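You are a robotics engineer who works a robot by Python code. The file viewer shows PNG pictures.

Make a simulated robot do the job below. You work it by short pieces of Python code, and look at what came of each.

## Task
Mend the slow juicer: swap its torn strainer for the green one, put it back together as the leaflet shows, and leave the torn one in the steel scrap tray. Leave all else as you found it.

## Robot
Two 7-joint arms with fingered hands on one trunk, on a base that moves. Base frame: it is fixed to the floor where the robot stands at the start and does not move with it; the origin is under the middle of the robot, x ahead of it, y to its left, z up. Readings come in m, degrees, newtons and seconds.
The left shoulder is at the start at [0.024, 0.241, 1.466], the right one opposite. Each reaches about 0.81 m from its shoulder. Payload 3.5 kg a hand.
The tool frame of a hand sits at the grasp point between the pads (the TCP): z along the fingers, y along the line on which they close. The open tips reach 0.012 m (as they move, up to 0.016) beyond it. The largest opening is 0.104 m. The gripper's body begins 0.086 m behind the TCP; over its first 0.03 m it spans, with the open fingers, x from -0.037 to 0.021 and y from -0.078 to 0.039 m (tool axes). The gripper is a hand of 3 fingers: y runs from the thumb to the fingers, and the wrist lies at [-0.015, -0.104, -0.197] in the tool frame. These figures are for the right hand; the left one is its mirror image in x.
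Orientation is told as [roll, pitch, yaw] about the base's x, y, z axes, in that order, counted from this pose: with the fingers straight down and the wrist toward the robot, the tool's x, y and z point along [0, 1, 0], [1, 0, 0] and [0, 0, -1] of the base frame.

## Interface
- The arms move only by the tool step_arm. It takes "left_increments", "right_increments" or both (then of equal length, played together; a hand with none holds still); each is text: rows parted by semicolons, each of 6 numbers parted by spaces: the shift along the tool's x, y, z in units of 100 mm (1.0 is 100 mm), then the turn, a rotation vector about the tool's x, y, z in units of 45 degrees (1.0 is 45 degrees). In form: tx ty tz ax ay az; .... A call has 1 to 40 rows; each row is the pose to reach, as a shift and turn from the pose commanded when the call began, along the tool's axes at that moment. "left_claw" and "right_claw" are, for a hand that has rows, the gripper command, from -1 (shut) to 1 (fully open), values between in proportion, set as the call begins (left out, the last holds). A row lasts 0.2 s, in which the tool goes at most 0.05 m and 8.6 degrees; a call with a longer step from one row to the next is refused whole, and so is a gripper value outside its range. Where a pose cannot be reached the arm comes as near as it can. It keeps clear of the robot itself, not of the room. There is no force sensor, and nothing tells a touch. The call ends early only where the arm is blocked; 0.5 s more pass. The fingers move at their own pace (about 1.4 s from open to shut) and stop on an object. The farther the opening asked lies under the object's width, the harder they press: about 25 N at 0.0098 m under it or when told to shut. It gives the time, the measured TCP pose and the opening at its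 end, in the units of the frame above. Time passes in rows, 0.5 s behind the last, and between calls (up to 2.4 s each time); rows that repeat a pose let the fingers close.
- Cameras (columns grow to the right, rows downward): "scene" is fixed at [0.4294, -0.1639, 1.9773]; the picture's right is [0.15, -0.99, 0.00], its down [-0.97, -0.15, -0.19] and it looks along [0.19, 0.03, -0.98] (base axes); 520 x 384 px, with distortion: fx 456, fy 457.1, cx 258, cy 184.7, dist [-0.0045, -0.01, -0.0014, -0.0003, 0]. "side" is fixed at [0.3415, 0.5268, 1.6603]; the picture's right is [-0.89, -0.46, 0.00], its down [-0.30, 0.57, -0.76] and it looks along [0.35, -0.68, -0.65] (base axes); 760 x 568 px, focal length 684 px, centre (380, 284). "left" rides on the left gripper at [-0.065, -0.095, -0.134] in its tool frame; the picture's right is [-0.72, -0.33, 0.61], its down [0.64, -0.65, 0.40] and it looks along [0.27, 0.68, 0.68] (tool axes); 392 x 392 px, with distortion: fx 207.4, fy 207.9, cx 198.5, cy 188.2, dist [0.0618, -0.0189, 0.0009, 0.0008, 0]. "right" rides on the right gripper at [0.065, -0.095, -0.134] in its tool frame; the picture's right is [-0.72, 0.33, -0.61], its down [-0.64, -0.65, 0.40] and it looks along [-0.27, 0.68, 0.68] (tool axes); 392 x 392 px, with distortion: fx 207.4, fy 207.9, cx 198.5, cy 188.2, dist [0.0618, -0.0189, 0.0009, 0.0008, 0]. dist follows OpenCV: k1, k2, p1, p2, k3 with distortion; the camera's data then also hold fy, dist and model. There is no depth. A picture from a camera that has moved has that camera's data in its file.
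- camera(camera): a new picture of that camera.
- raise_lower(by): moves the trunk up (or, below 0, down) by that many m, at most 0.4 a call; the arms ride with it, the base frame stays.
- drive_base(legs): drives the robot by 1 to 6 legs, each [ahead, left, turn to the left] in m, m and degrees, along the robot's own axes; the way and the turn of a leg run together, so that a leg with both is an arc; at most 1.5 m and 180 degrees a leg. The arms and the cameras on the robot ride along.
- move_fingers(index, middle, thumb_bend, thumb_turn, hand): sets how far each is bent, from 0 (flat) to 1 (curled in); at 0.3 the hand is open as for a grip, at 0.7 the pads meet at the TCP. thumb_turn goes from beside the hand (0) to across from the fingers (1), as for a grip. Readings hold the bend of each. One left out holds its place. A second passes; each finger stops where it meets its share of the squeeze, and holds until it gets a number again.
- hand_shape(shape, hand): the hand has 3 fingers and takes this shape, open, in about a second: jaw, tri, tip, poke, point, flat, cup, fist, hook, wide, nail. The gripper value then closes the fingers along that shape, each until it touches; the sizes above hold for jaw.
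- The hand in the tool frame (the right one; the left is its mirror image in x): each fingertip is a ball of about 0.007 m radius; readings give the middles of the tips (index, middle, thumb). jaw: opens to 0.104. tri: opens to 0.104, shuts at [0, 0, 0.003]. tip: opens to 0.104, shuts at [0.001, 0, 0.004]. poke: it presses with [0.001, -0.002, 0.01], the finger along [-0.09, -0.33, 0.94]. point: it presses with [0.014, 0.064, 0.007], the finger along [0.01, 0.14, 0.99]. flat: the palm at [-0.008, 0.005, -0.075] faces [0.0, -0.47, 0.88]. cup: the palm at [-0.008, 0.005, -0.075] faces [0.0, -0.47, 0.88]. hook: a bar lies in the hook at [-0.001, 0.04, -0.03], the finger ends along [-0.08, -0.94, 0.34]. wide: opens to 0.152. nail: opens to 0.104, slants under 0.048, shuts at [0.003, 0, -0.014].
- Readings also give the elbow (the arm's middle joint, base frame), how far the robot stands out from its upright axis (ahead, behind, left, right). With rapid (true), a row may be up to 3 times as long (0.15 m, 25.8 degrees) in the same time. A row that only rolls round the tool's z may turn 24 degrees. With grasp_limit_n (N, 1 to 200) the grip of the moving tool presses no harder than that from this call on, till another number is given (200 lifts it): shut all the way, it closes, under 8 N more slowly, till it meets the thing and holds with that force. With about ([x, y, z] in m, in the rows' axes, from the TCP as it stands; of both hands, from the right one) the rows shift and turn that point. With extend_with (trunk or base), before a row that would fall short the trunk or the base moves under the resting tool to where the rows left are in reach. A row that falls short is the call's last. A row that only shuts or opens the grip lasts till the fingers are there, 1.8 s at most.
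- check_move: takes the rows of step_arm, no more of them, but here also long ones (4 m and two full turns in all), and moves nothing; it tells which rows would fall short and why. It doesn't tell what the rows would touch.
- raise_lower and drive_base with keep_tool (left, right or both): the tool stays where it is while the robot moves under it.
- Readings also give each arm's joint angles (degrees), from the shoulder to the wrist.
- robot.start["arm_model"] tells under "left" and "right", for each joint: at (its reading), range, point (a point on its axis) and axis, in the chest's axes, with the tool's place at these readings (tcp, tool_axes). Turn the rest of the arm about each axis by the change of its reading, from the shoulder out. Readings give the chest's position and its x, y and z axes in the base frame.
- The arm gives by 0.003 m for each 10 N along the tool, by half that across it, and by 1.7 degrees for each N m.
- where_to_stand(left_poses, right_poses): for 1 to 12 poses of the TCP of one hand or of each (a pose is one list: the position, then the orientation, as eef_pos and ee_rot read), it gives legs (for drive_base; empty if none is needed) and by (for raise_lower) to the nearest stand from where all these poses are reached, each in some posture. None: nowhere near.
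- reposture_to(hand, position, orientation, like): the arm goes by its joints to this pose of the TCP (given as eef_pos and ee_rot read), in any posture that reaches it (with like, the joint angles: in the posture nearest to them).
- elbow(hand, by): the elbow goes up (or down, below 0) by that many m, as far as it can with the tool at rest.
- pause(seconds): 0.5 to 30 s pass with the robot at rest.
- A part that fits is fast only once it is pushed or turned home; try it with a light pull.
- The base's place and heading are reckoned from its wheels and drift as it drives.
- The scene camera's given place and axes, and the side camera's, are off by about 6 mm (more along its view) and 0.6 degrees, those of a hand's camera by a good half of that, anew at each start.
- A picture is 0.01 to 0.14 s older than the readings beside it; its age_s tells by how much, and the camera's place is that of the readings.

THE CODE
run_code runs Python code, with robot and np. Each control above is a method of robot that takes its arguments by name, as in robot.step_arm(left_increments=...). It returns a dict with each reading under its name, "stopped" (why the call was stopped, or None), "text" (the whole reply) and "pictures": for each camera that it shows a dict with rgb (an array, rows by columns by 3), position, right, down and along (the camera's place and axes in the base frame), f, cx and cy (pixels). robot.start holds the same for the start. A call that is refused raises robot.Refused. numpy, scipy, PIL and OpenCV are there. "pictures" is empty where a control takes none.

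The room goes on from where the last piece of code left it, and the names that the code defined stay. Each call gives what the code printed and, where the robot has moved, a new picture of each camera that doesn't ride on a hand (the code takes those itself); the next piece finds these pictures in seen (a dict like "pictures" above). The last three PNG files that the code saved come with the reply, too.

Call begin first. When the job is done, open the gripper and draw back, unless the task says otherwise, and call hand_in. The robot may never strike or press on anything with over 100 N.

Request:
begin()

```text
The code runs in /workdir/runs/start0.
t: 0.0
left_eef_pos: [0.3444, -0.0253, 1.1749]
left_ee_rot: [0.1, 0.1, 0.0]
left_width: 0.1037
left_shape: jaw
left_bend: [0.3, 0.3, 0.3, 0.97]
left_fingertips: [[-0.0056, 0.0583, 0.0027], [0.011, 0.0594, 0.004], [-0.0003, -0.0589, 0.0021]]
left_joint angles: [21.8, -6.3, -53.9, 118.9, -17.9, -113.3, 45.0]
left_elbow: [0.147, 0.1835, 1.1927]
right_eef_pos: [0.3593, -0.4389, 1.1617]
right_ee_rot: [-0.1, 0.0, 0.1]
right_width: 0.1035
right_shape: jaw
right_bend: [0.3, 0.3, 0.3, 0.97]
right_fingertips: [[0.0064, 0.0583, 0.0028], [-0.0114, 0.0595, 0.0038], [-0.0006, -0.0584, 0.0021]]
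right_joint angles: [2.8, 104.2, -35.8, 122.0, 44.3, -26.5, 61.0]
right_elbow: [0.0456, -0.5376, 1.5265]
trunk travel left (down, up): [-0.56, 0.194]
robot x, y, heading: [0.0012, 0.002, -0.0]
stands out: [0.436, 0.24, 0.299, 0.605]
chest position: [0.0043, -0.0002, 1.467]
chest axes: [[0.9999, 0.0, -0.0103], [0.0, 1.0, 0.0], [0.0103, 0.0, 0.9999]]
at 0 s; pictures: scene, side
```

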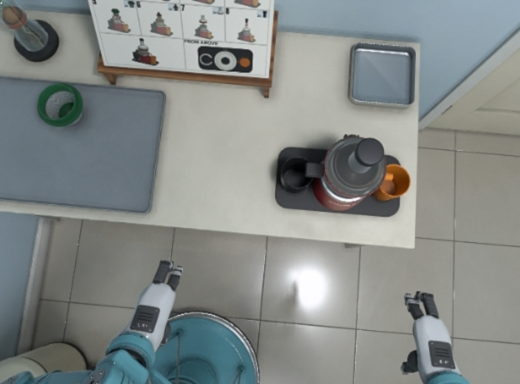

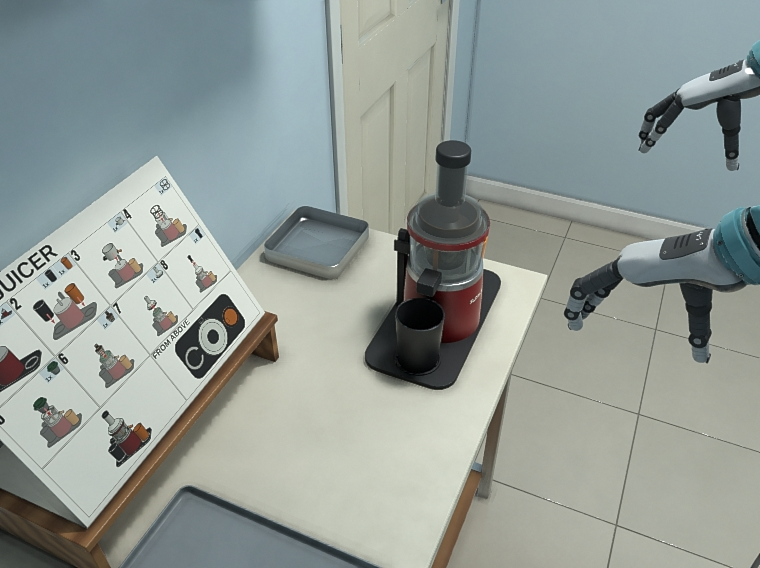

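```python
import numpy as np, cv2, os
from PIL import Image
print(robot.start.keys())
for k,v in robot.start.items():
    if k not in('pictures','text'): print(k, v)
print({k:{kk:(vv if kk!='rgb' else vv.shape) for kk,vv in v.items()} for k,v in robot.start['pictures'].items()})
def save(img,name,box=None,s=1):
    im=Image.fromarray(img)
    if box: im=im.crop(box)
    if s!=1: im=im.resize((int(im.width*s),int(im.height*s)),Image.LANCZOS)
    im.save(name)
P=robot.start['pictures']
save(P['side']['rgb'],'a.png',(0,140,300,540),3.2)
save(P['side']['rgb'],'b.png',(340,120,540,410),4)
save(P['scene']['rgb'],'c.png',(0,0,520,260),2.8)
print(os.getcwd(), os.listdir('.'))
```

```text
dict_keys(['stopped', 'text', 't', 'left_eef_pos', 'left_ee_rot', 'left_width', 'left_shape', 'left_bend', 'left_fingertips', 'left_joint angles', 'left_elbow', 'right_eef_pos', 'right_ee_rot', 'right_width', 'right_shape', 'right_bend', 'right_fingertips', 'right_joint angles', 'right_elbow', 'trunk travel left (down, up)', 'robot x, y, heading', 'stands out', 'chest position', 'chest axes', 'pictures', 'arm_model'])
stopped None
t 0.0
left_eef_pos [0.3444, -0.0253, 1.1749]
left_ee_rot [0.1, 0.1, 0.0]
left_width 0.1037
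left_shape jaw
left_bend [0.3, 0.3, 0.3, 0.97]
left_fingertips [[-0.0056, 0.0583, 0.0027], [0.011, 0.0594, 0.004], [-0.0003, -0.0589, 0.0021]]
left_joint angles [21.8, -6.3, -53.9, 118.9, -17.9, -113.3, 45.0]
left_elbow [0.147, 0.1835, 1.1927]
right_eef_pos [0.3593, -0.4389, 1.1617]
right_ee_rot [-0.1, 0.0, 0.1]
right_width 0.1035
right_shape jaw
right_bend [0.3, 0.3, 0.3, 0.97]
right_fingertips [[0.0064, 0.0583, 0.0028], [-0.0114, 0.0595, 0.0038], [-0.0006, -0.0584, 0.0021]]
right_joint angles [2.8, 104.2, -35.8, 122.0, 44.3, -26.5, 61.0]
right_elbow [0.0456, -0.5376, 1.5265]
trunk travel left (down, up) [-0.56, 0.194]
robot x, y, heading [0.0012, 0.002, -0.0]
stands out [0.436, 0.24, 0.299, 0.605]
chest position [0.0043, -0.0002, 1.467]
chest axes [[0.9999, 0.0, -0.0103], [0.0, 1.0, 0.0], [0.0103, 0.0, 0.9999]]
arm_model {'left': {'at': [21.76, -6.25, -53.85, 118.87, -17.9, -113.33, 44.99], 'range': [[-66.0, 170.0], [-23.0, 147.0], [-147.0, 147.0], [2.0, 144.0], [-164.0, 164.0], [-115.0, 115.0], [-172.0, 172.0]], 'point': [[0.02, 0.1735, 0.0], [0.02, 0.2405, 0.0], [0.0533, 0.2307, -0.0835], [0.1459, 0.1846, -0.2698], [0.1867, 0.1128, -0.2257], [0.2385, -0.0103, -0.0916], [0.272, -0.0103, -0.1352]], 'axis': [[0.0, -1.0, 0.0], [0.9287, 0.0, 0.3707], [-0.3685, 0.1089, 0.9232], [-0.7738, -0.5864, -0.2397], [-0.2733, 0.6504, -0.7087], [-0.5607, -0.7064, -0.432], [-0.6095, -0.001, 0.7928]], 'slides': [False, False, False, False, False, False, False], 'tcp': [0.3448, -0.0252, -0.2878], 'tool_axes': [[0.0003, 1.0, 0.0016], [1.0, -0.0003, 0.0097], [0.0097, 0.0016, -1.0]]}, 'right': {'at': [2.84, 104.23, -35.85, 121.97, 44.26, -26.49, 60.98], 'range': [[-66.0, 170.0], [-23.0, 147.0], [-147.0, 147.0], [2.0, 144.0], [-164.0, 164.0], [-115.0, 115.0], [-172.0, 172.0]], 'point': [[0.02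, -0.1735, 0.0], [0.02, -0.2405, 0.0], [0.0189, -0.3282, 0.0222], [0.0404, -0.537, 0.0589], [0.1167, -0.528, 0.0055], [0.2525, -0.4539, -0.1037], [0.286, -0.4539, -0.1473]], 'axis': [[0.0, -1.0, 0.0], [-0.9988, 0.0, -0.0495], [-0.0122, -0.9693, 0.2456], [0.546, 0.1993, 0.8137], [0.717, 0.3911, -0.577], [0.6934, -0.4844, 0.5334], [0.6101, 0.0009, -0.7923]], 'slides': [False, False, False, False, False, False, False], 'tcp': [0.3589, -0.4387, -0.2999], 'tool_axes': [[-0.0013, 1.0, 0.0002], [0.9999, 0.0013, 0.0105], [0.0105, 0.0002, -0.9999]]}}
{'scene': {'position': array([ 0.4294, -0.1639,  1.9773]), 'right': array([ 0.1527, -0.9883,  0.    ]), 'down': array([-0.9705, -0.1499, -0.1887]), 'along': array([ 0.1865,  0.0288, -0.982 ]), 'f': 456.0, 'cx': 258.0, 'cy': 184.7, 'fy': 457.1, 'dist': array([-0.0045, -0.01  , -0.0014, -0.0003,  0.    ]), 'model': 'radial', 'age_s': 0.043, 'rgb': (384, 520, 3)}, 'right': {'position': array([ 0.2637, -0.375 ,  1.2974]), 'right': array([ 0.3258, -0.7193,  0.6136]), 'down': array([-0.6524, -0.6408, -0.4047]), 'along': array([ 0.6842, -0.2686, -0.678 ]), 'f': 207.4, 'cx': 198.5, 'cy': 188.2, 'fy': 207.9, 'dist': array([ 0.0618, -0.0189,  0.0009,  0.0008,  0.    ]), 'model': 'radial', 'age_s': 0.04, 'rgb': (392, 392, 3)}, 'left': {'position': array([ 0.2497, -0.0899,  1.3087]), 'right': array([-0.3273, -0.7172, -0.6152]), 'down': array([-0.6524,  0.6426, -0.402 ]), 'along': array([ 0.6837,  0.2698, -0.6782]), 'f': 207.4, 'cx': 198.5, 'cy': 188.2, 'fy': 207.9, 'dist': array([ 0.0618, -0.0189,  0.0009,  0.0008,  0.    ]), 'model': 'radial', 'age_s': 0.022, 'rgb': (392, 392, 3)}, 'side': {'position': array([0.3415, 0.5268, 1.6603]), 'right': array([-0.8855, -0.4646,  0.    ]), 'down': array([-0.3007,  0.5731, -0.7623]), 'along': array([ 0.3542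, -0.675 , -0.6472]), 'f': 684.1, 'cx': 380.0, 'cy': 284.0, 'age_s': 0.038, 'rgb': (568, 760, 3)}}
/workdir/runs/start0 ['now.json', '.link', '.new', 'a.png', '.mark', 'c.png', '.shown', 'printed.txt', 'pics', 'b.png']
at 0 s; pictures: a.png, b.png, c.png
```

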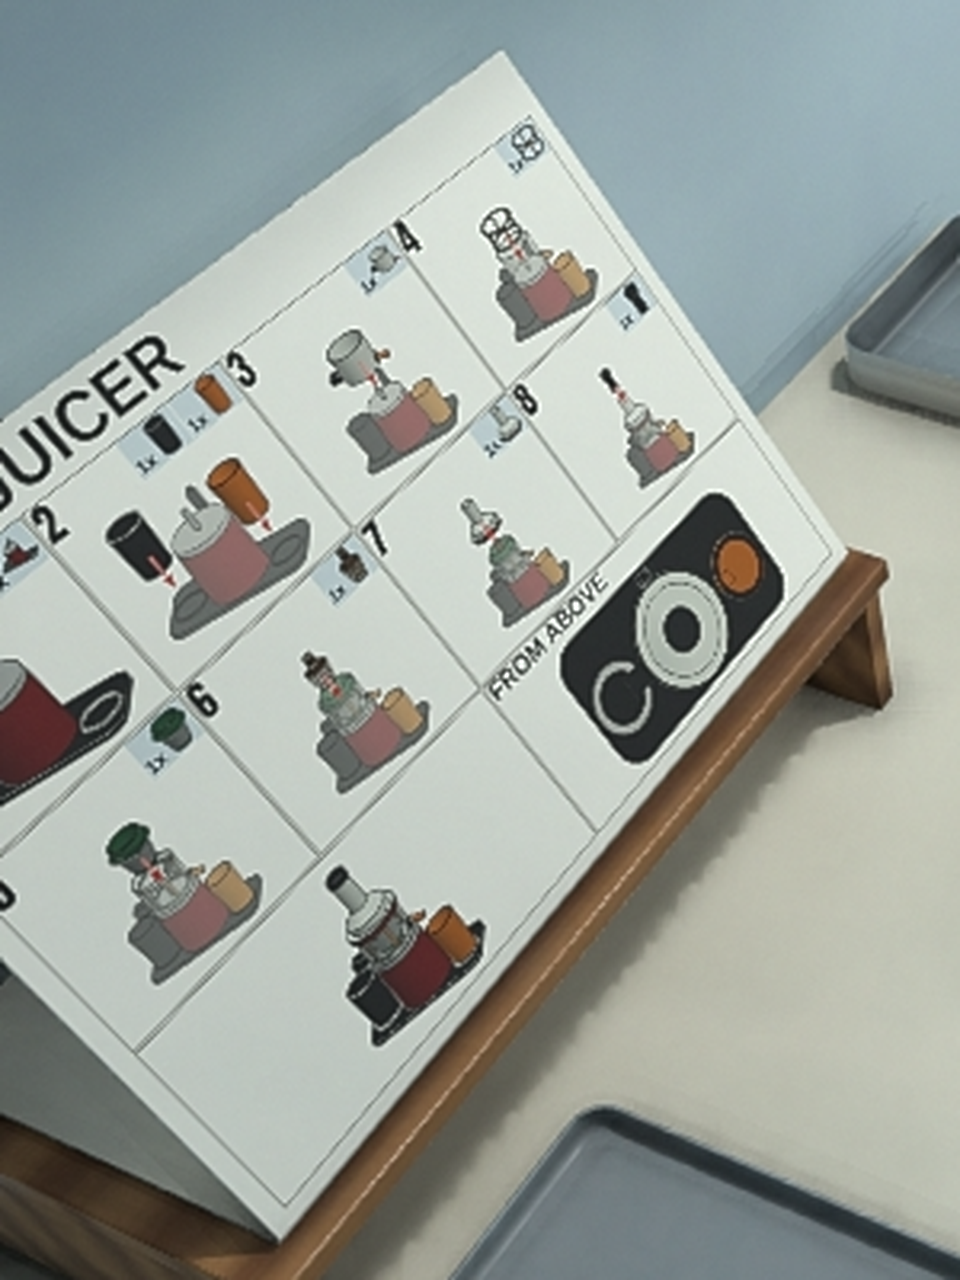

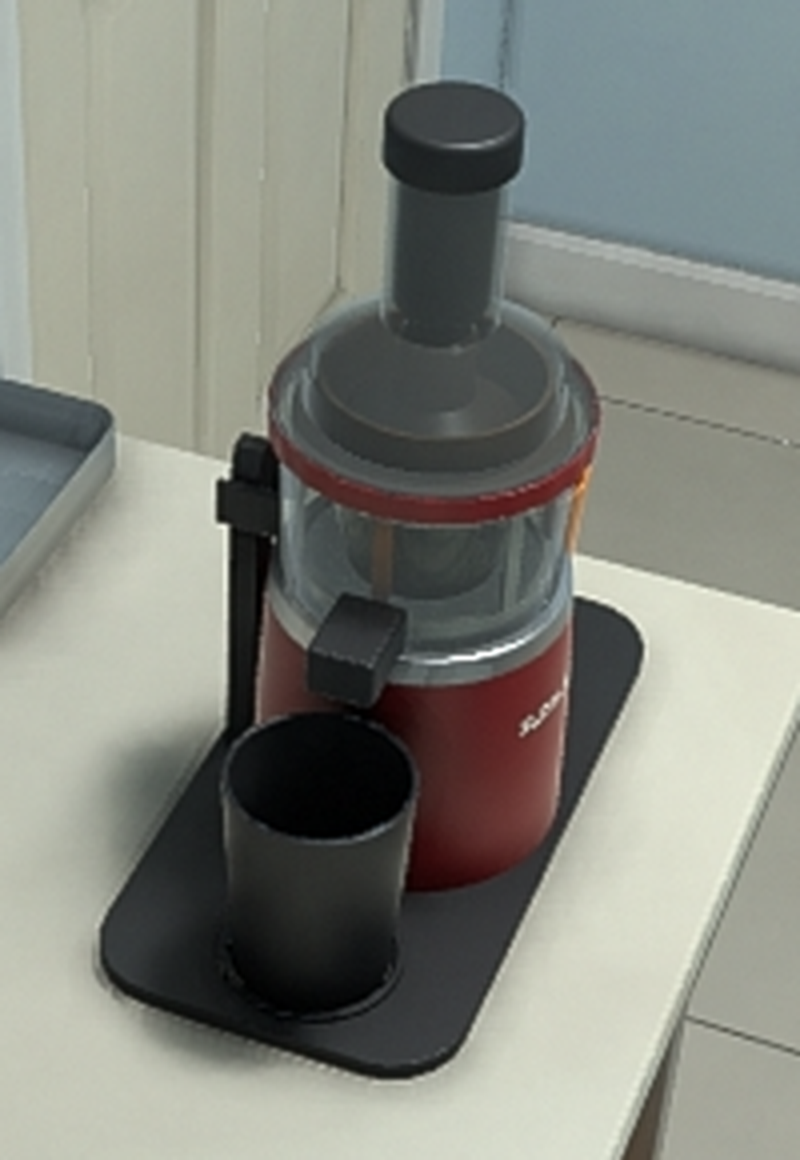

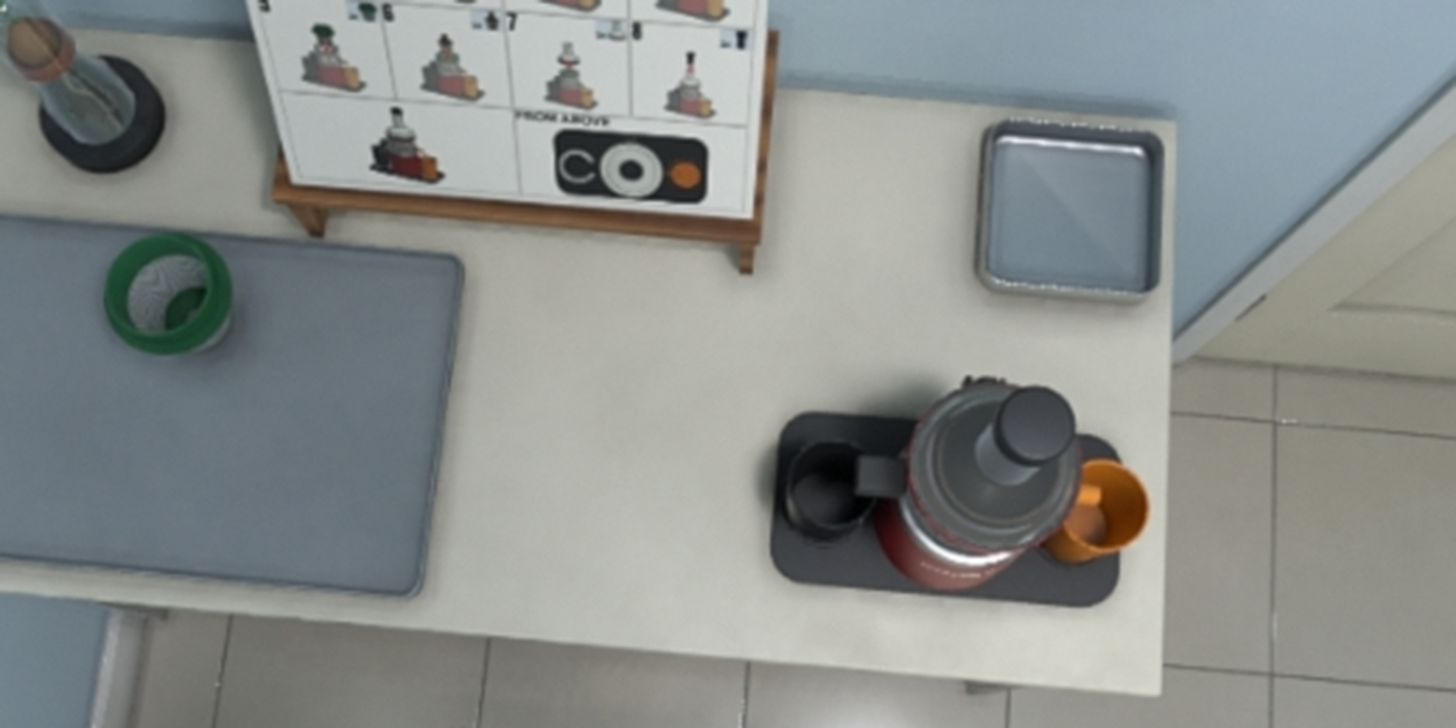

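```python
from scipy.spatial.transform import Rotation as Rot
def Kd(c):
    K=np.array([[c['f'],0,c['cx']],[0,c.get('fy',c['f']),c['cy']],[0,0,1.]])
    d=np.array(c.get('dist',np.zeros(5)),float)
    return K,d
def Rc(c): return np.array([c['right'],c['down'],c['along']],float)
def ray(c,u,v):
    K,d=Kd(c)
    p=cv2.undistortPoints(np.array([[[u,v]]],float),K,d)[0,0]
    r=Rc(c).T@np.array([p[0],p[1],1.]); return np.array(c['position'],float), r/np.linalg.norm(r)
def proj(c,X):
    X=np.atleast_2d(np.array(X,float)); K,d=Kd(c)
    Y=(X-np.array(c['position']))@Rc(c).T
    p,_=cv2.projectPoints(Y,np.zeros(3),np.zeros(3),K,d); return p[:,0,:]
def onz(c,u,v,z):
    o,r=ray(c,u,v); return o+r*(z-o[2])/r[2]
def tri(obs):
    A=np.zeros((3,3));b=np.zeros(3);rs=[]
    for c,u,v in obs:
        o,r=ray(c,u,v);M=np.eye(3)-np.outer(r,r);A+=M;b+=M@o;rs.append((o,M))
    X=np.linalg.solve(A,b); return X,[round(float(np.linalg.norm(M@(X-o))),4) for o,M in rs]
S,D=P['scene'],P['side']
np.set_printoptions(precision=4,suppress=True)
print('table corner',tri([(S,414.5,248),(D,547,274)]))
print('pusher top',tri([(S,370,151),(D,453.5,149)]))
print('leaflet BR',tri([(S,269,77.5),(D,265,312)]))
print('leaflet BL',tri([(S,104,65.5),(D,87,528)]))
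print('black cup rim',tri([(S,295,174),(D,420,314)]))
save(P['left']['rgb'],'a.png',None,2);save(P['right']['rgb'],'b.png',None,2)
```

```text
table corner (array([ 0.543 , -0.5528,  0.7981]), [0.0084, 0.0084])
pusher top (array([ 0.6765, -0.3388,  1.1479]), [0.006, 0.006])
leaflet BR (array([ 0.9032, -0.1198,  0.8959]), [0.0075, 0.0075])
leaflet BL (array([0.874 , 0.3005, 0.8905]), [0.007, 0.007])
black cup rim (array([ 0.6652, -0.2171,  0.9125]), [0.0056, 0.0056])
at 0 s; pictures: a.png, b.png
```

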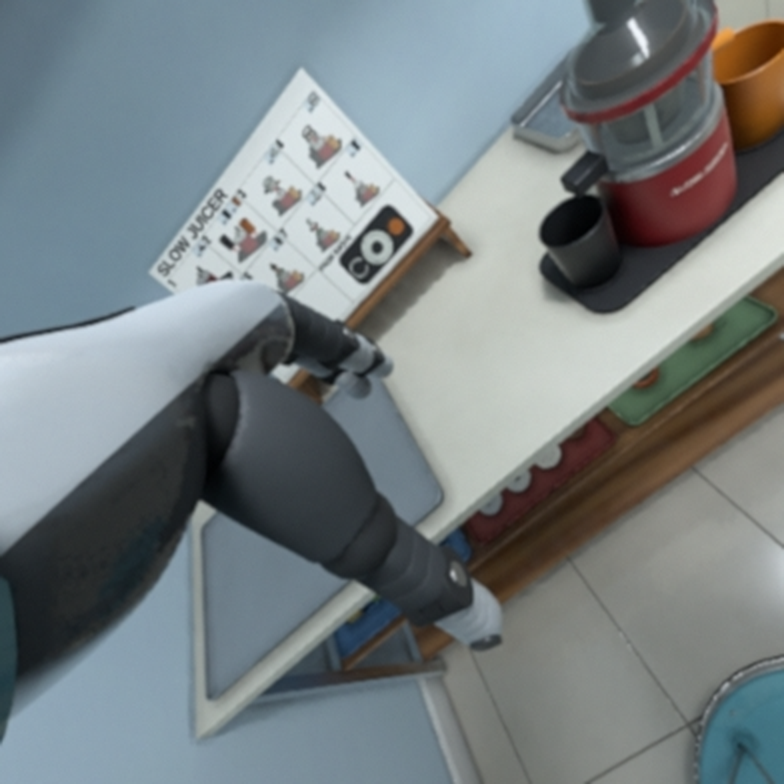

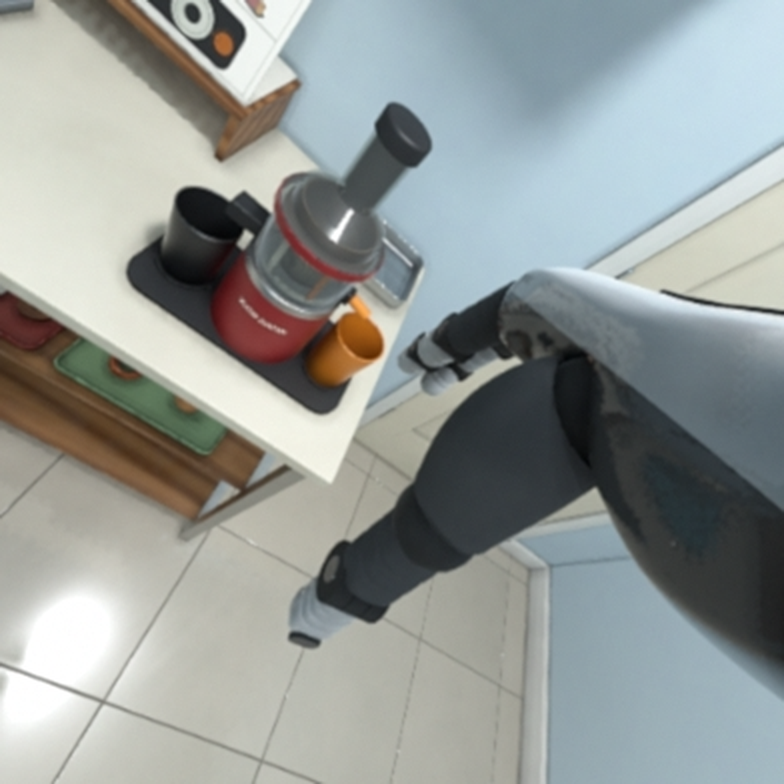

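```python
R0=np.array([[0,1,0],[1,0,0],[0,0,-1.]])
def rpy2R(r): return Rot.from_euler('xyz',r,degrees=True).as_matrix()@R0
def R2rpy(R): return Rot.from_matrix(R@R0.T).as_euler('xyz',degrees=True)
last=dict(robot.start)
CMD={}
def meas(h,r=None):
    r=r or last
    return np.array(r[h+'_eef_pos'],float), rpy2R(r[h+'_ee_rot'])
def upd(r):
    global last
    last={**last,**r}; return r
def sync(h=None):
    for k in ([h] if h else ['left','right']): CMD[k]=meas(k)
sync()
def rowsfor(h,wps,step=0.03,ang=6,hold=0):
    p0,Ra=CMD[h]; rows=[]; pp,Rp=p0,Ra
    for p,R in wps:
        p=np.array(p,float)
        rv=Rot.from_matrix(Rp.T@R).as_rotvec()
        n=max(1,int(np.ceil(max(np.linalg.norm(p-pp)/step,np.degrees(np.linalg.norm(rv))/ang)-1e-6)))
        for i in range(1,n+1):
            pi=pp+(p-pp)*i/n; Ri=Rp@Rot.from_rotvec(rv*i/n).as_matrix()
            rows.append((pi,Ri))
        pp,Rp=p,R
    rows+= [rows[-1]]*hold
    return rows
def enc(h,rows):
    p0,Ra=CMD[h]
    return '; '.join(' '.join('%.5f'%x for x in np.r_[Ra.T@(p-p0)*10,np.degrees(Rot.from_matrix(Ra.T@R).as_rotvec())/45]) for p,R in rows)
def st(h):
    print(h,'t',last['t'],'pos',last[h+'_eef_pos'],'rot',last[h+'_ee_rot'],'w',last[h+'_width'],'bend',last[h+'_bend'],'q',last[h+'_joint angles'])
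def path(h,wps,step=0.03,ang=6,hold=0,claw=None,quiet=False,**kw):
    rows=rowsfor(h,wps,step,ang,hold)
    ok=True
    for i in range(0,len(rows),40):
        ch=rows[i:i+40]
        a={h+'_increments':enc(h,ch)}
        if claw is not None: a[h+'_claw']=claw
        r=upd(robot.step_arm(**a,**kw))
        pm,Rm=meas(h)
        e=pm-ch[-1][0]; ea=np.degrees(Rot.from_matrix(Rm@ch[-1][1].T).as_rotvec())
        if r['stopped']:
            print('STOPPED',r['stopped']); print(r['text'][:600]); sync(h); ok=False; break
        CMD[h]=ch[-1]
    if not quiet: st(h); print('   err mm',(e*1000).round(1),'deg',ea.round(1))
    return ok
def go(h,p=None,rpy=None,R=None,**kw):
    if p is None: p=CMD[h][0]
    if R is None: R=rpy2R(rpy) if rpy is not None else CMD[h][1]
    return path(h,[(p,R)],**kw)
def rel(h,d,**kw): return go(h,CMD[h][0]+np.array(d,float),**kw)
def chk(h,wps,step=0.1,ang=20):
    rows=rowsfor(h,wps,step,ang)
    r=robot.check_move(**{h+'_increments':enc(h,rows)}); print(r['text'])
def cam(n):
    r=robot.camera(camera=n); return r['pictures'][n]
for n,uv,z in [('edgeL',(0,211),.8),('edgeR',(414.5,248),.8),('backR',(420,44),.8),('tray',(382,74),.83),('green',(60,105),.88),('matFR',(150,212),.8),('matBR',(165,92),.8),('base front',(190,312),.2),('base side',(258,370),.2),('plateFL',(276,207),.81),('plateFR',(399,216),.81),('plateBL',(279,147),.81),('standleg',(266,97),.8),('standlegL',(113,84),.8)]:
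    print(n,onz(S,*uv,z))
print(tri([(D,157,156),(P['left'],151,34)]))
print(robot.where_to_stand(right_poses=[[0.67,-0.34,1.28,0,0,0],[0.67,-0.34,0.98,0,0,0],[0.9,-0.46,0.9,0,0,0],[0.7,0.0,0.86,0,0,0]],left_poses=[[0.77,0.38,0.88,0,0,0],[0.67,-0.2,1.1,0,0,0]])['text'])
```

```text
edgeL [0.481  0.5243 0.8   ]
edgeR [ 0.5511 -0.5513  0.8   ]
backR [ 1.1168 -0.5163  0.8   ]
tray [ 0.9967 -0.4136  0.83  ]
green [0.7637 0.396  0.88  ]
matFR [0.5388 0.1371 0.8   ]
matBR [0.8685 0.1613 0.8   ]
base front [0.2455 0.0672 0.2   ]
base side [ 0.0802 -0.2179  0.2   ]
plateFL [ 0.6004 -0.1846  0.81  ]
plateFR [ 0.6255 -0.5011  0.81  ]
plateBL [ 0.7598 -0.1692  0.81  ]
standleg [ 0.8965 -0.1139  0.8   ]
standlegL [0.8695 0.3068 0.8   ]
(array([ 1.0512, -0.113 ,  1.1466]), [0.0015, 0.0015])
legs: [[0.225, -0.15, 0.0]]
by: -0.4
at 0 s; pictures: scene, side
```

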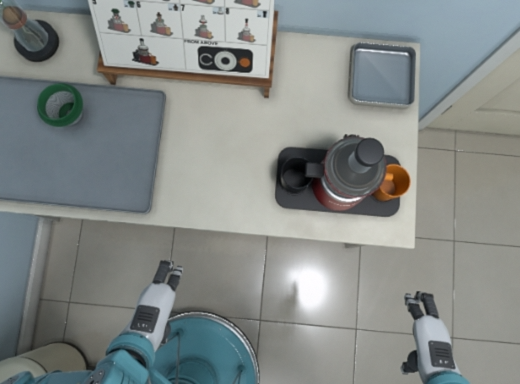

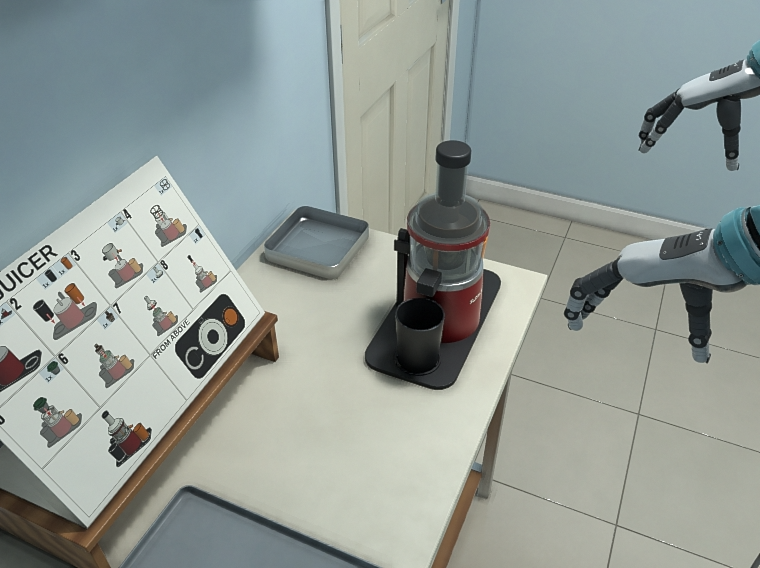

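```python
P0=dict(P)
r=upd(robot.drive_base(legs=[[0.2,-0.1,0]])); print(r['text']); sync()
L=cam('left');Rr=cam('right');save(L['rgb'],'a.png',None,2);save(Rr['rgb'],'b.png',None,2)
```

```text
t: 2.3
left_eef_pos: [0.5431, -0.1225, 1.1754]
left_ee_rot: [0.1, 0.1, -0.1]
left_width: 0.1037
left_shape: jaw
left_bend: [0.3, 0.3, 0.3, 0.97]
left_fingertips: [[-0.0056, 0.0583, 0.0027], [0.011, 0.0594, 0.004], [-0.0003, -0.0589, 0.0021]]
left_joint angles: [21.8, -6.3, -53.8, 118.9, -17.9, -113.3, 45.0]
left_elbow: [0.3454, 0.0865, 1.1952]
right_eef_pos: [0.5556, -0.5355, 1.1631]
right_ee_rot: [0.0, 0.1, -0.1]
right_width: 0.1035
right_shape: jaw
right_bend: [0.3, 0.3, 0.3, 0.97]
right_fingertips: [[0.0064, 0.0583, 0.0028], [-0.0114, 0.0595, 0.0038], [-0.0006, -0.0584, 0.0021]]
right_joint angles: [2.8, 104.2, -35.8, 122.0, 44.3, -26.5, 61.0]
right_elbow: [0.2419, -0.6336, 1.523]
trunk travel left (down, up): [-0.56, 0.194]
robot x, y, heading: [0.1971, -0.0949, -0.2]
stands out: [0.435, 0.24, 0.299, 0.605]
chest position: [0.2016, -0.0953, 1.4655]
chest axes: [[1.0, -0.0023, -0.0097], [0.0023, 1.0, -0.0002], [0.0097, 0.0001, 1.0]]
at 2 s; pictures: scene, side, a.png, b.png
```

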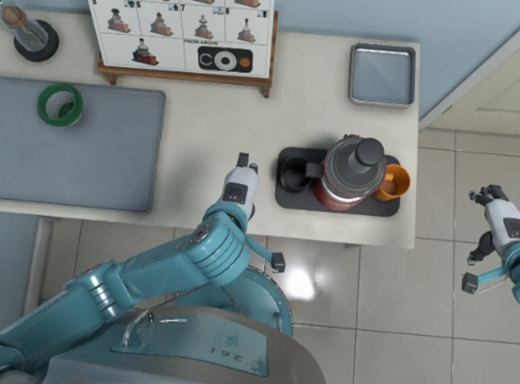

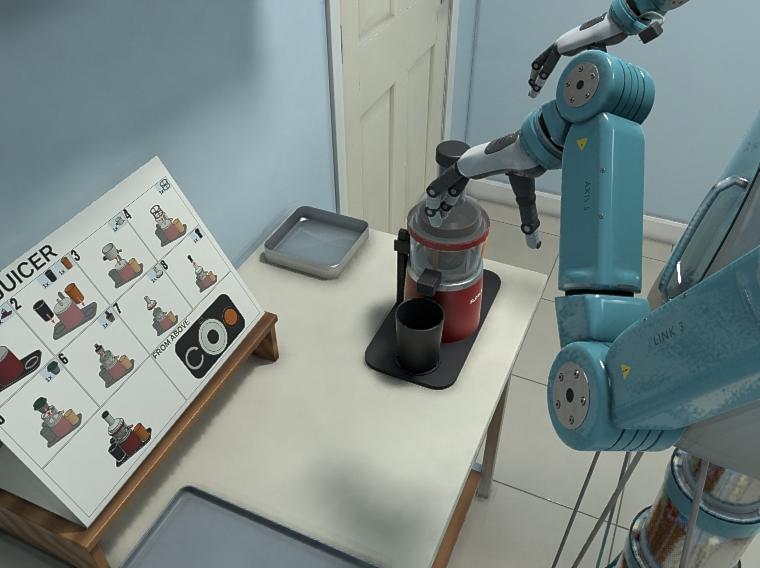

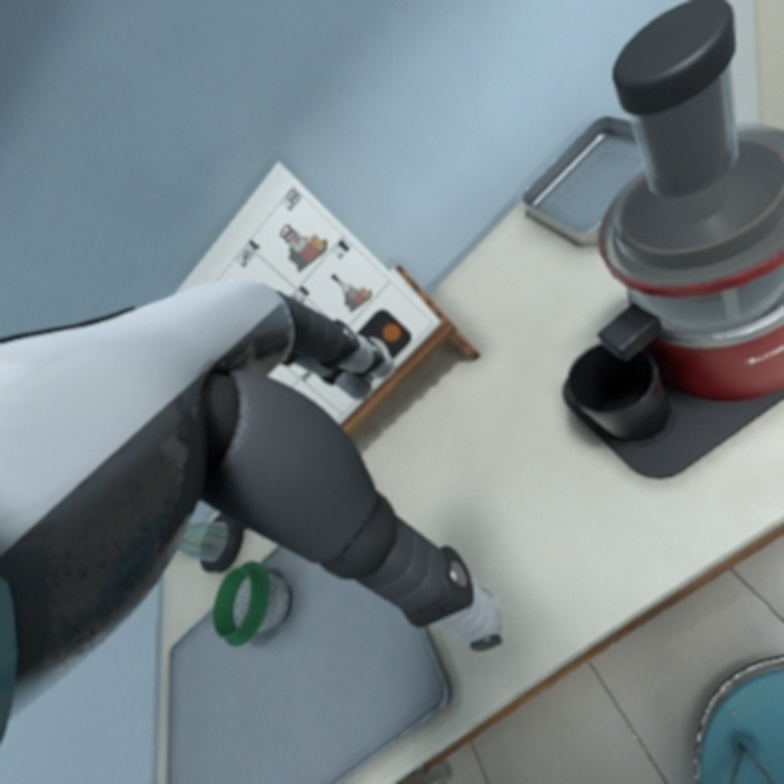

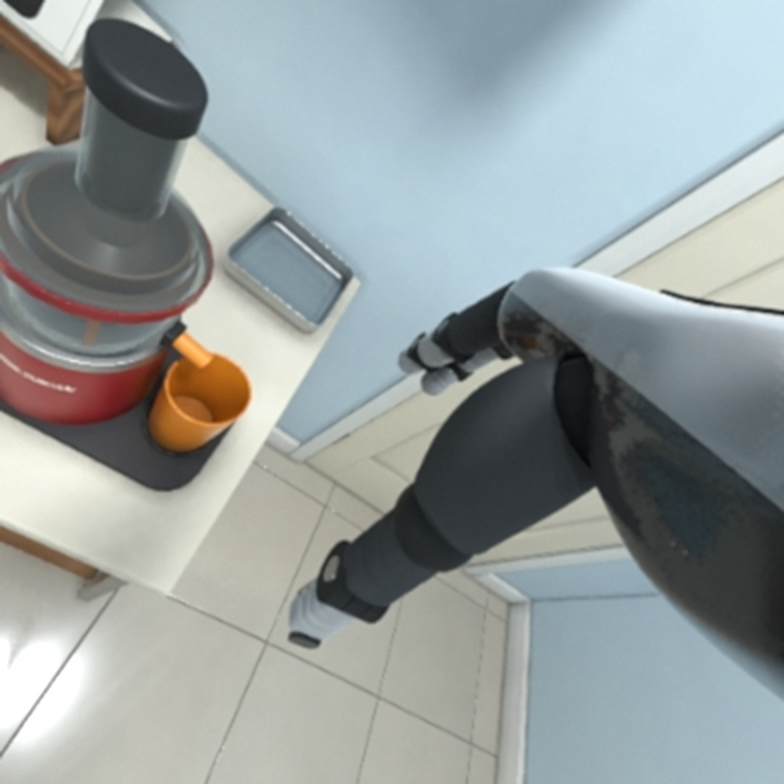

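```python
V1={'L':L,'R':Rr}
go('left',[0.6,0.2,1.17],[0,0,0])
r=upd(robot.raise_lower(by=-0.12,keep_tool='both')); print(r['text']); sync()
chk('left',[([0.78,0.24,1.08],rpy2R([0,-10,0]))])
L=cam('left');save(L['rgb'],'a.png',None,2)
```

```text
left t 5.1 pos [0.6006, 0.2008, 1.1679] rot [0.0, 0.0, -0.2] w 0.1037 bend [0.3, 0.3, 0.3, 0.97] q [6.8, 37.3, -4.5, 129.4, 28.6, -90.6, 25.6]
   err mm [ 0.6  0.8 -2.1] deg [-0.  -0.  -0.2]
t: 7.4
left_eef_pos: [0.6006, 0.1997, 1.1692]
left_ee_rot: [0.1, -0.1, -0.1]
left_width: 0.1037
left_shape: jaw
left_bend: [0.3, 0.3, 0.3, 0.97]
left_fingertips: [[-0.0056, 0.0583, 0.0027], [0.011, 0.0594, 0.004], [-0.0003, -0.0589, 0.0021]]
left_joint angles: [29.4, 39.4, -1.7, 135.7, 42.7, -114.1, 31.0]
left_elbow: [0.3661, 0.3394, 1.1485]
right_eef_pos: [0.5586, -0.5365, 1.1622]
right_ee_rot: [0.0, 0.1, -0.1]
right_width: 0.1035
right_shape: jaw
right_bend: [0.3, 0.3, 0.3, 0.97]
right_fingertips: [[0.0064, 0.0583, 0.0028], [-0.0114, 0.0595, 0.0038], [-0.0006, -0.0584, 0.0021]]
right_joint angles: [1.3, 139.8, -34.4, 128.0, 75.0, -4.1, 54.2]
right_elbow: [0.2614, -0.5408, 1.5653]
trunk travel left (down, up): [-0.44, 0.314]
robot x, y, heading: [0.1973, -0.095, -0.2]
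stands out: [0.478, 0.24, 0.506, 0.525]
chest position: [0.2141, -0.0964, 1.3452]
chest axes: [[0.9991, -0.0022, -0.0431], [0.0022, 1.0, 0.0], [0.0431, -0.0001, 0.9991]]
every row is in reach
left fingertips at the last pose, as now bent (base frame): [[0.838, 0.235, 1.086], [0.84, 0.252, 1.086], [0.723, 0.241, 1.067]]
at 7 s; pictures: scene, side, a.png
```

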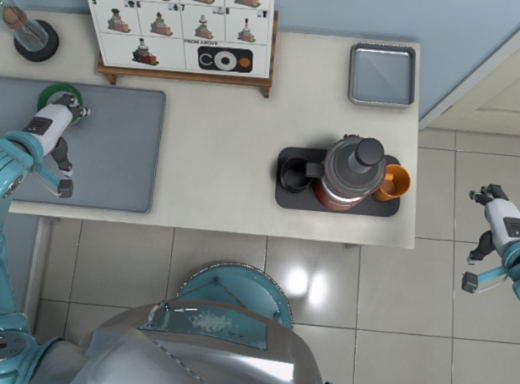

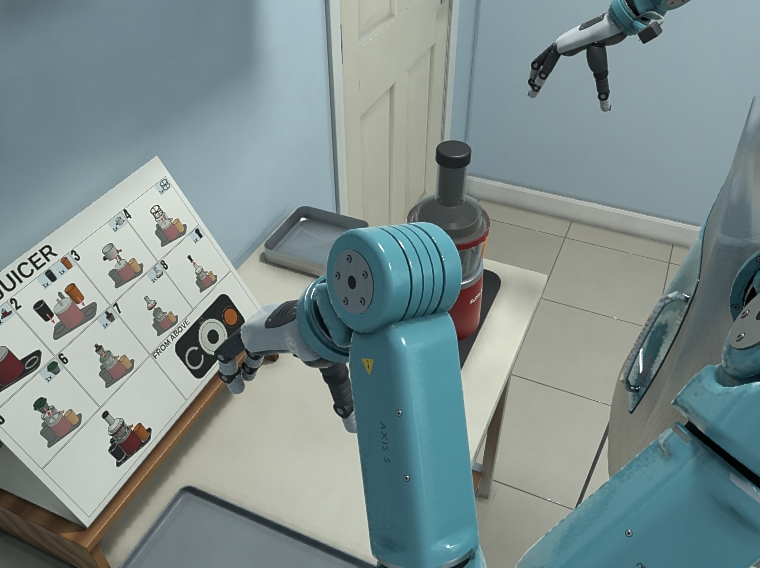

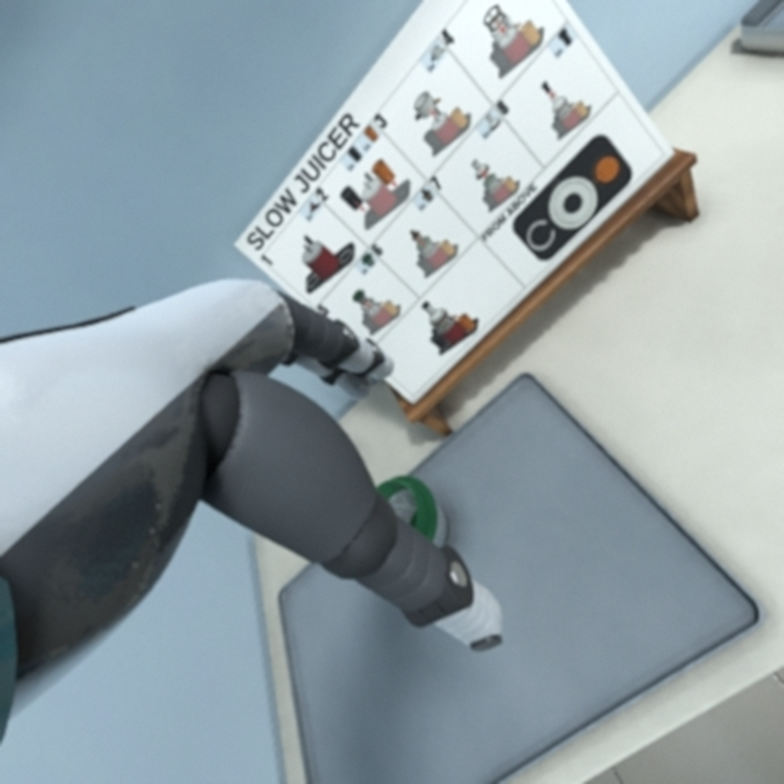

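```python
V1['L2']=L
BL,_=tri([(L,206.5,202),(D,87,528)]);BR,_=tri([(L,337,77),(D,265,312)]);print(BL,BR)
go('left',[0.81,0.25,1.04],[0,0,0])
L=cam('left');save(L['rgb'],'a.png',None,2.5);V1['L3']=L
def rectify(c,o,ex,ey,W,H,ppm):
    xs,ys=np.meshgrid(np.arange(int(W*ppm))/ppm,np.arange(int(H*ppm))/ppm)
    X=np.array(o)+xs[...,None]*np.array(ex)+ys[...,None]*np.array(ey)
    K,d=Kd(c);Y=(X-c['position'])@Rc(c).T
    x=Y[...,0]/Y[...,2];y=Y[...,1]/Y[...,2];r2=x*x+y*y
    k=1+d[0]*r2+d[1]*r2*r2
    u=K[0,0]*(x*k+2*d[2]*x*y+d[3]*(r2+2*x*x))+K[0,2];v=K[1,1]*(y*k+d[2]*(r2+2*y*y)+2*d[3]*x*y)+K[1,2]
    u[(r2>2.5)|(Y[...,2]<0)]=-10
    return cv2.remap(c['rgb'],u.astype('f4'),v.astype('f4'),cv2.INTER_CUBIC)
TR=np.array([1.051,-0.113,1.1466]);ex=(BR-BL)/np.linalg.norm(BR-BL);ey=(BR-TR);ey-=ex*(ey@ex);Hh=np.linalg.norm(ey);ey/=Hh
TL=BL-ey*Hh
save(rectify(L,TL-0.01*ex-0.01*ey,ex,ey,0.44,0.32,3300),'b.png')
save(rectify(P0['side'],TL-0.01*ex-0.01*ey,ex,ey,0.44,0.32,3300),'c.png')
```

```text
[0.8681 0.2983 0.8863] [ 0.889  -0.1134  0.8993]
left t 9.7 pos [0.8095, 0.2515, 1.0402] rot [0.0, 0.1, -0.2] w 0.1036 bend [0.3, 0.3, 0.3, 0.97] q [45.8, 31.4, -21.2, 73.6, 33.6, -71.5, 8.9]
   err mm [-0.5  1.5  0.2] deg [ 0.   0.1 -0.2]
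at 10 s; pictures: scene, side, a.png, b.png, c.png
```

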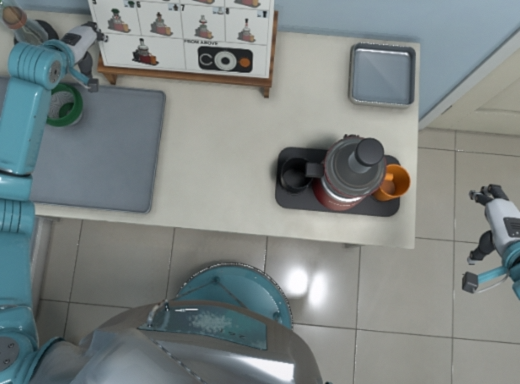

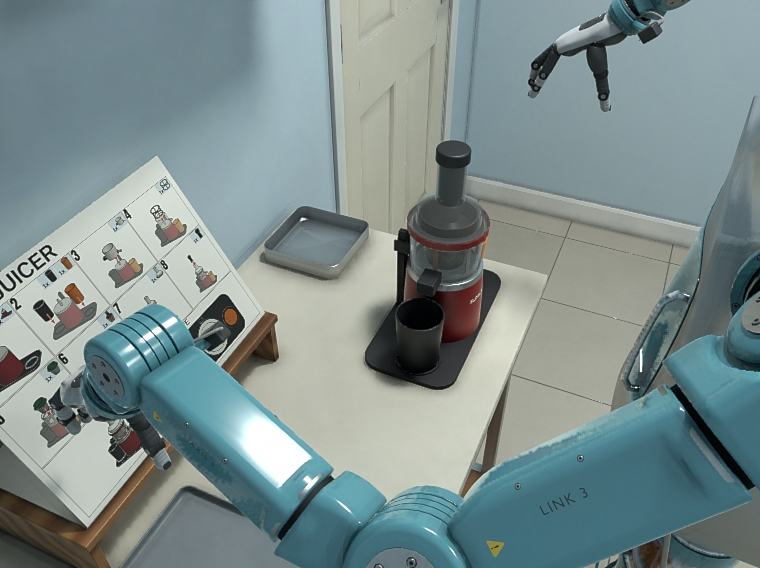

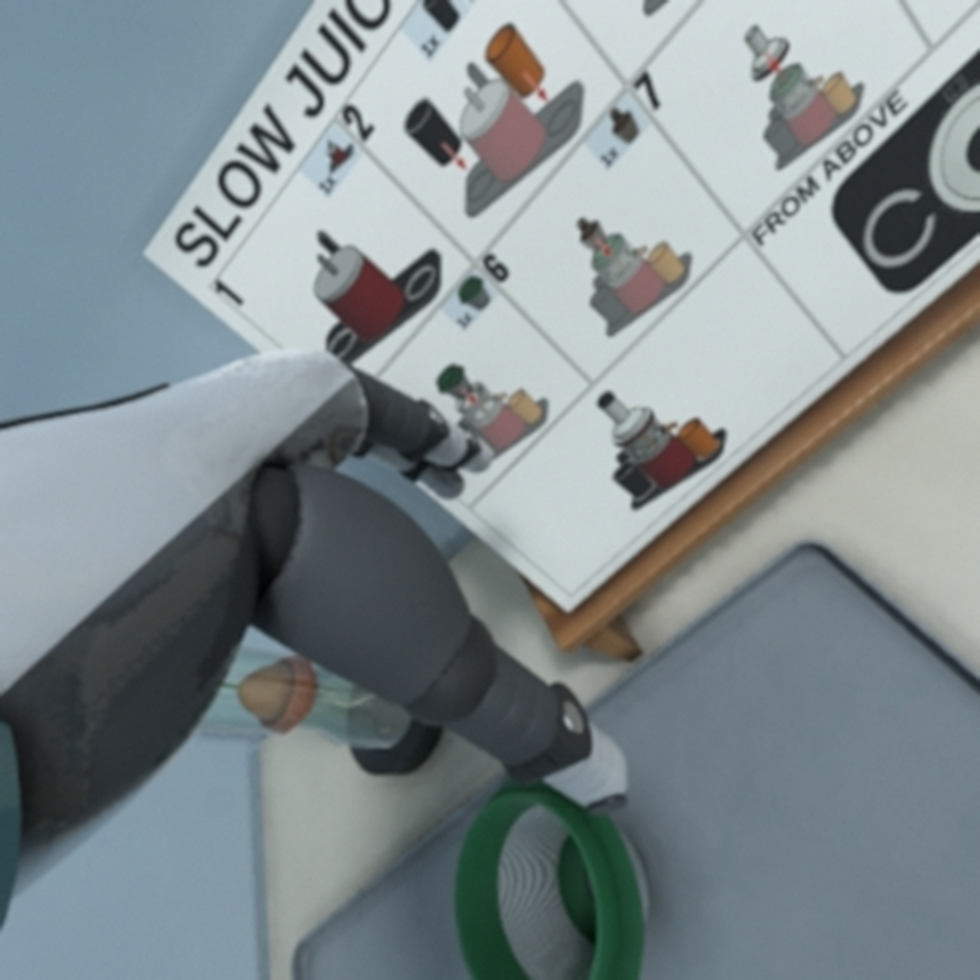

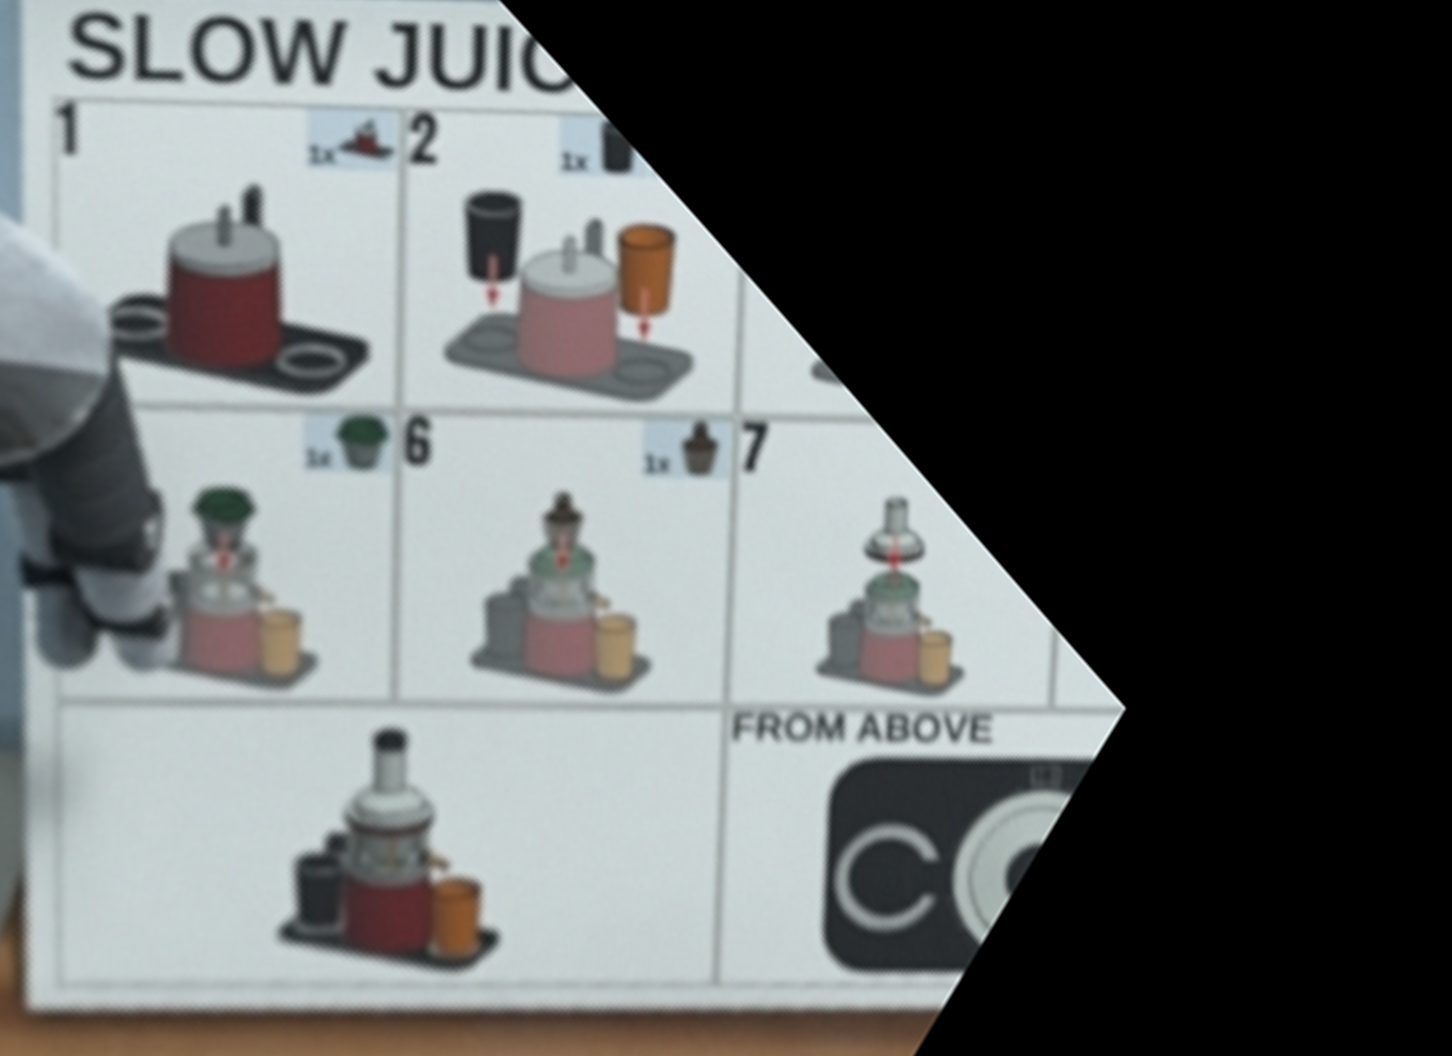

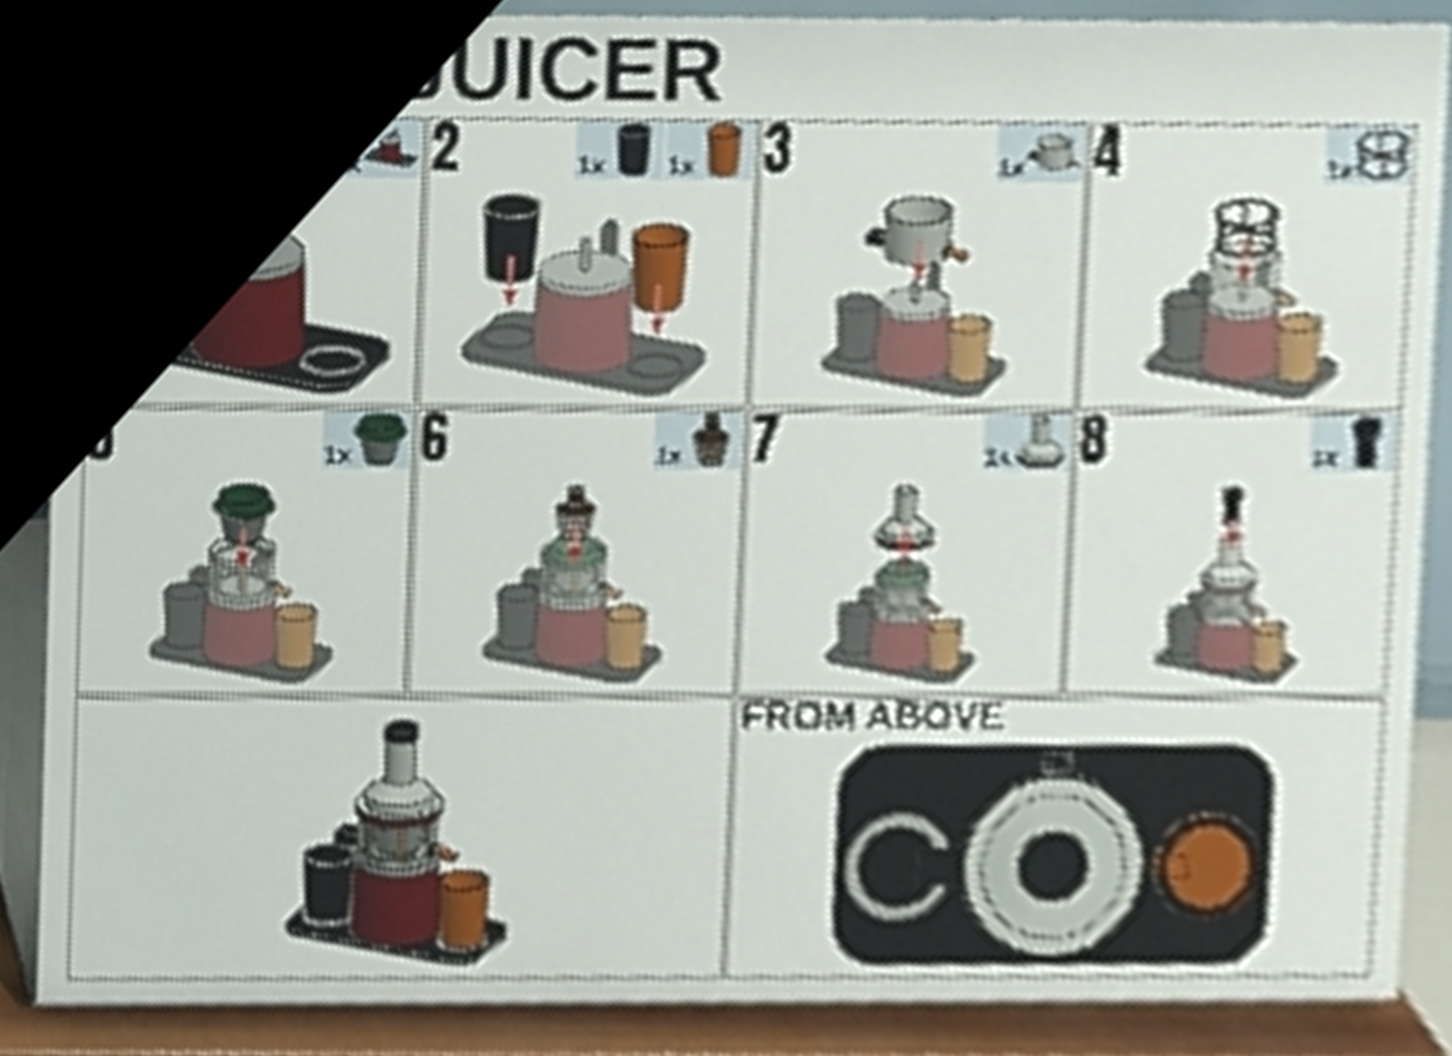

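```python
path('left',[([0.72,0.27,1.06],R0),([0.66,0.47,1.02],R0)])
L=cam('left');save(L['rgb'],'a.png',None,2.5);V1['G1']=L
go('left',[0.63,0.45,0.92],[0,0,0])
L=cam('left');save(L['rgb'],'b.png',None,2.5);V1['G2']=L
print(last['left_elbow'])
```

```text
left t 12.5 pos [0.662, 0.4709, 1.0173] rot [0.0, -0.1, -0.2] w 0.1036 bend [0.3, 0.3, 0.3, 0.97] q [12.7, 57.0, 6.0, 77.8, 63.4, -62.3, -15.3]
   err mm [ 2.   0.9 -2.7] deg [-0.  -0.1 -0.2]
left t 13.7 pos [0.632, 0.4496, 0.9173] rot [0.1, -0.1, -0.2] w 0.1036 bend [0.3, 0.3, 0.3, 0.97] q [2.6, 49.5, 6.3, 76.5, 60.3, -50.6, -18.7]
   err mm [ 2.  -0.4 -2.7] deg [ 0.1 -0.1 -0.2]
[0.264, 0.3735, 1.1521]
at 14 s; pictures: scene, side, a.png, b.png
```

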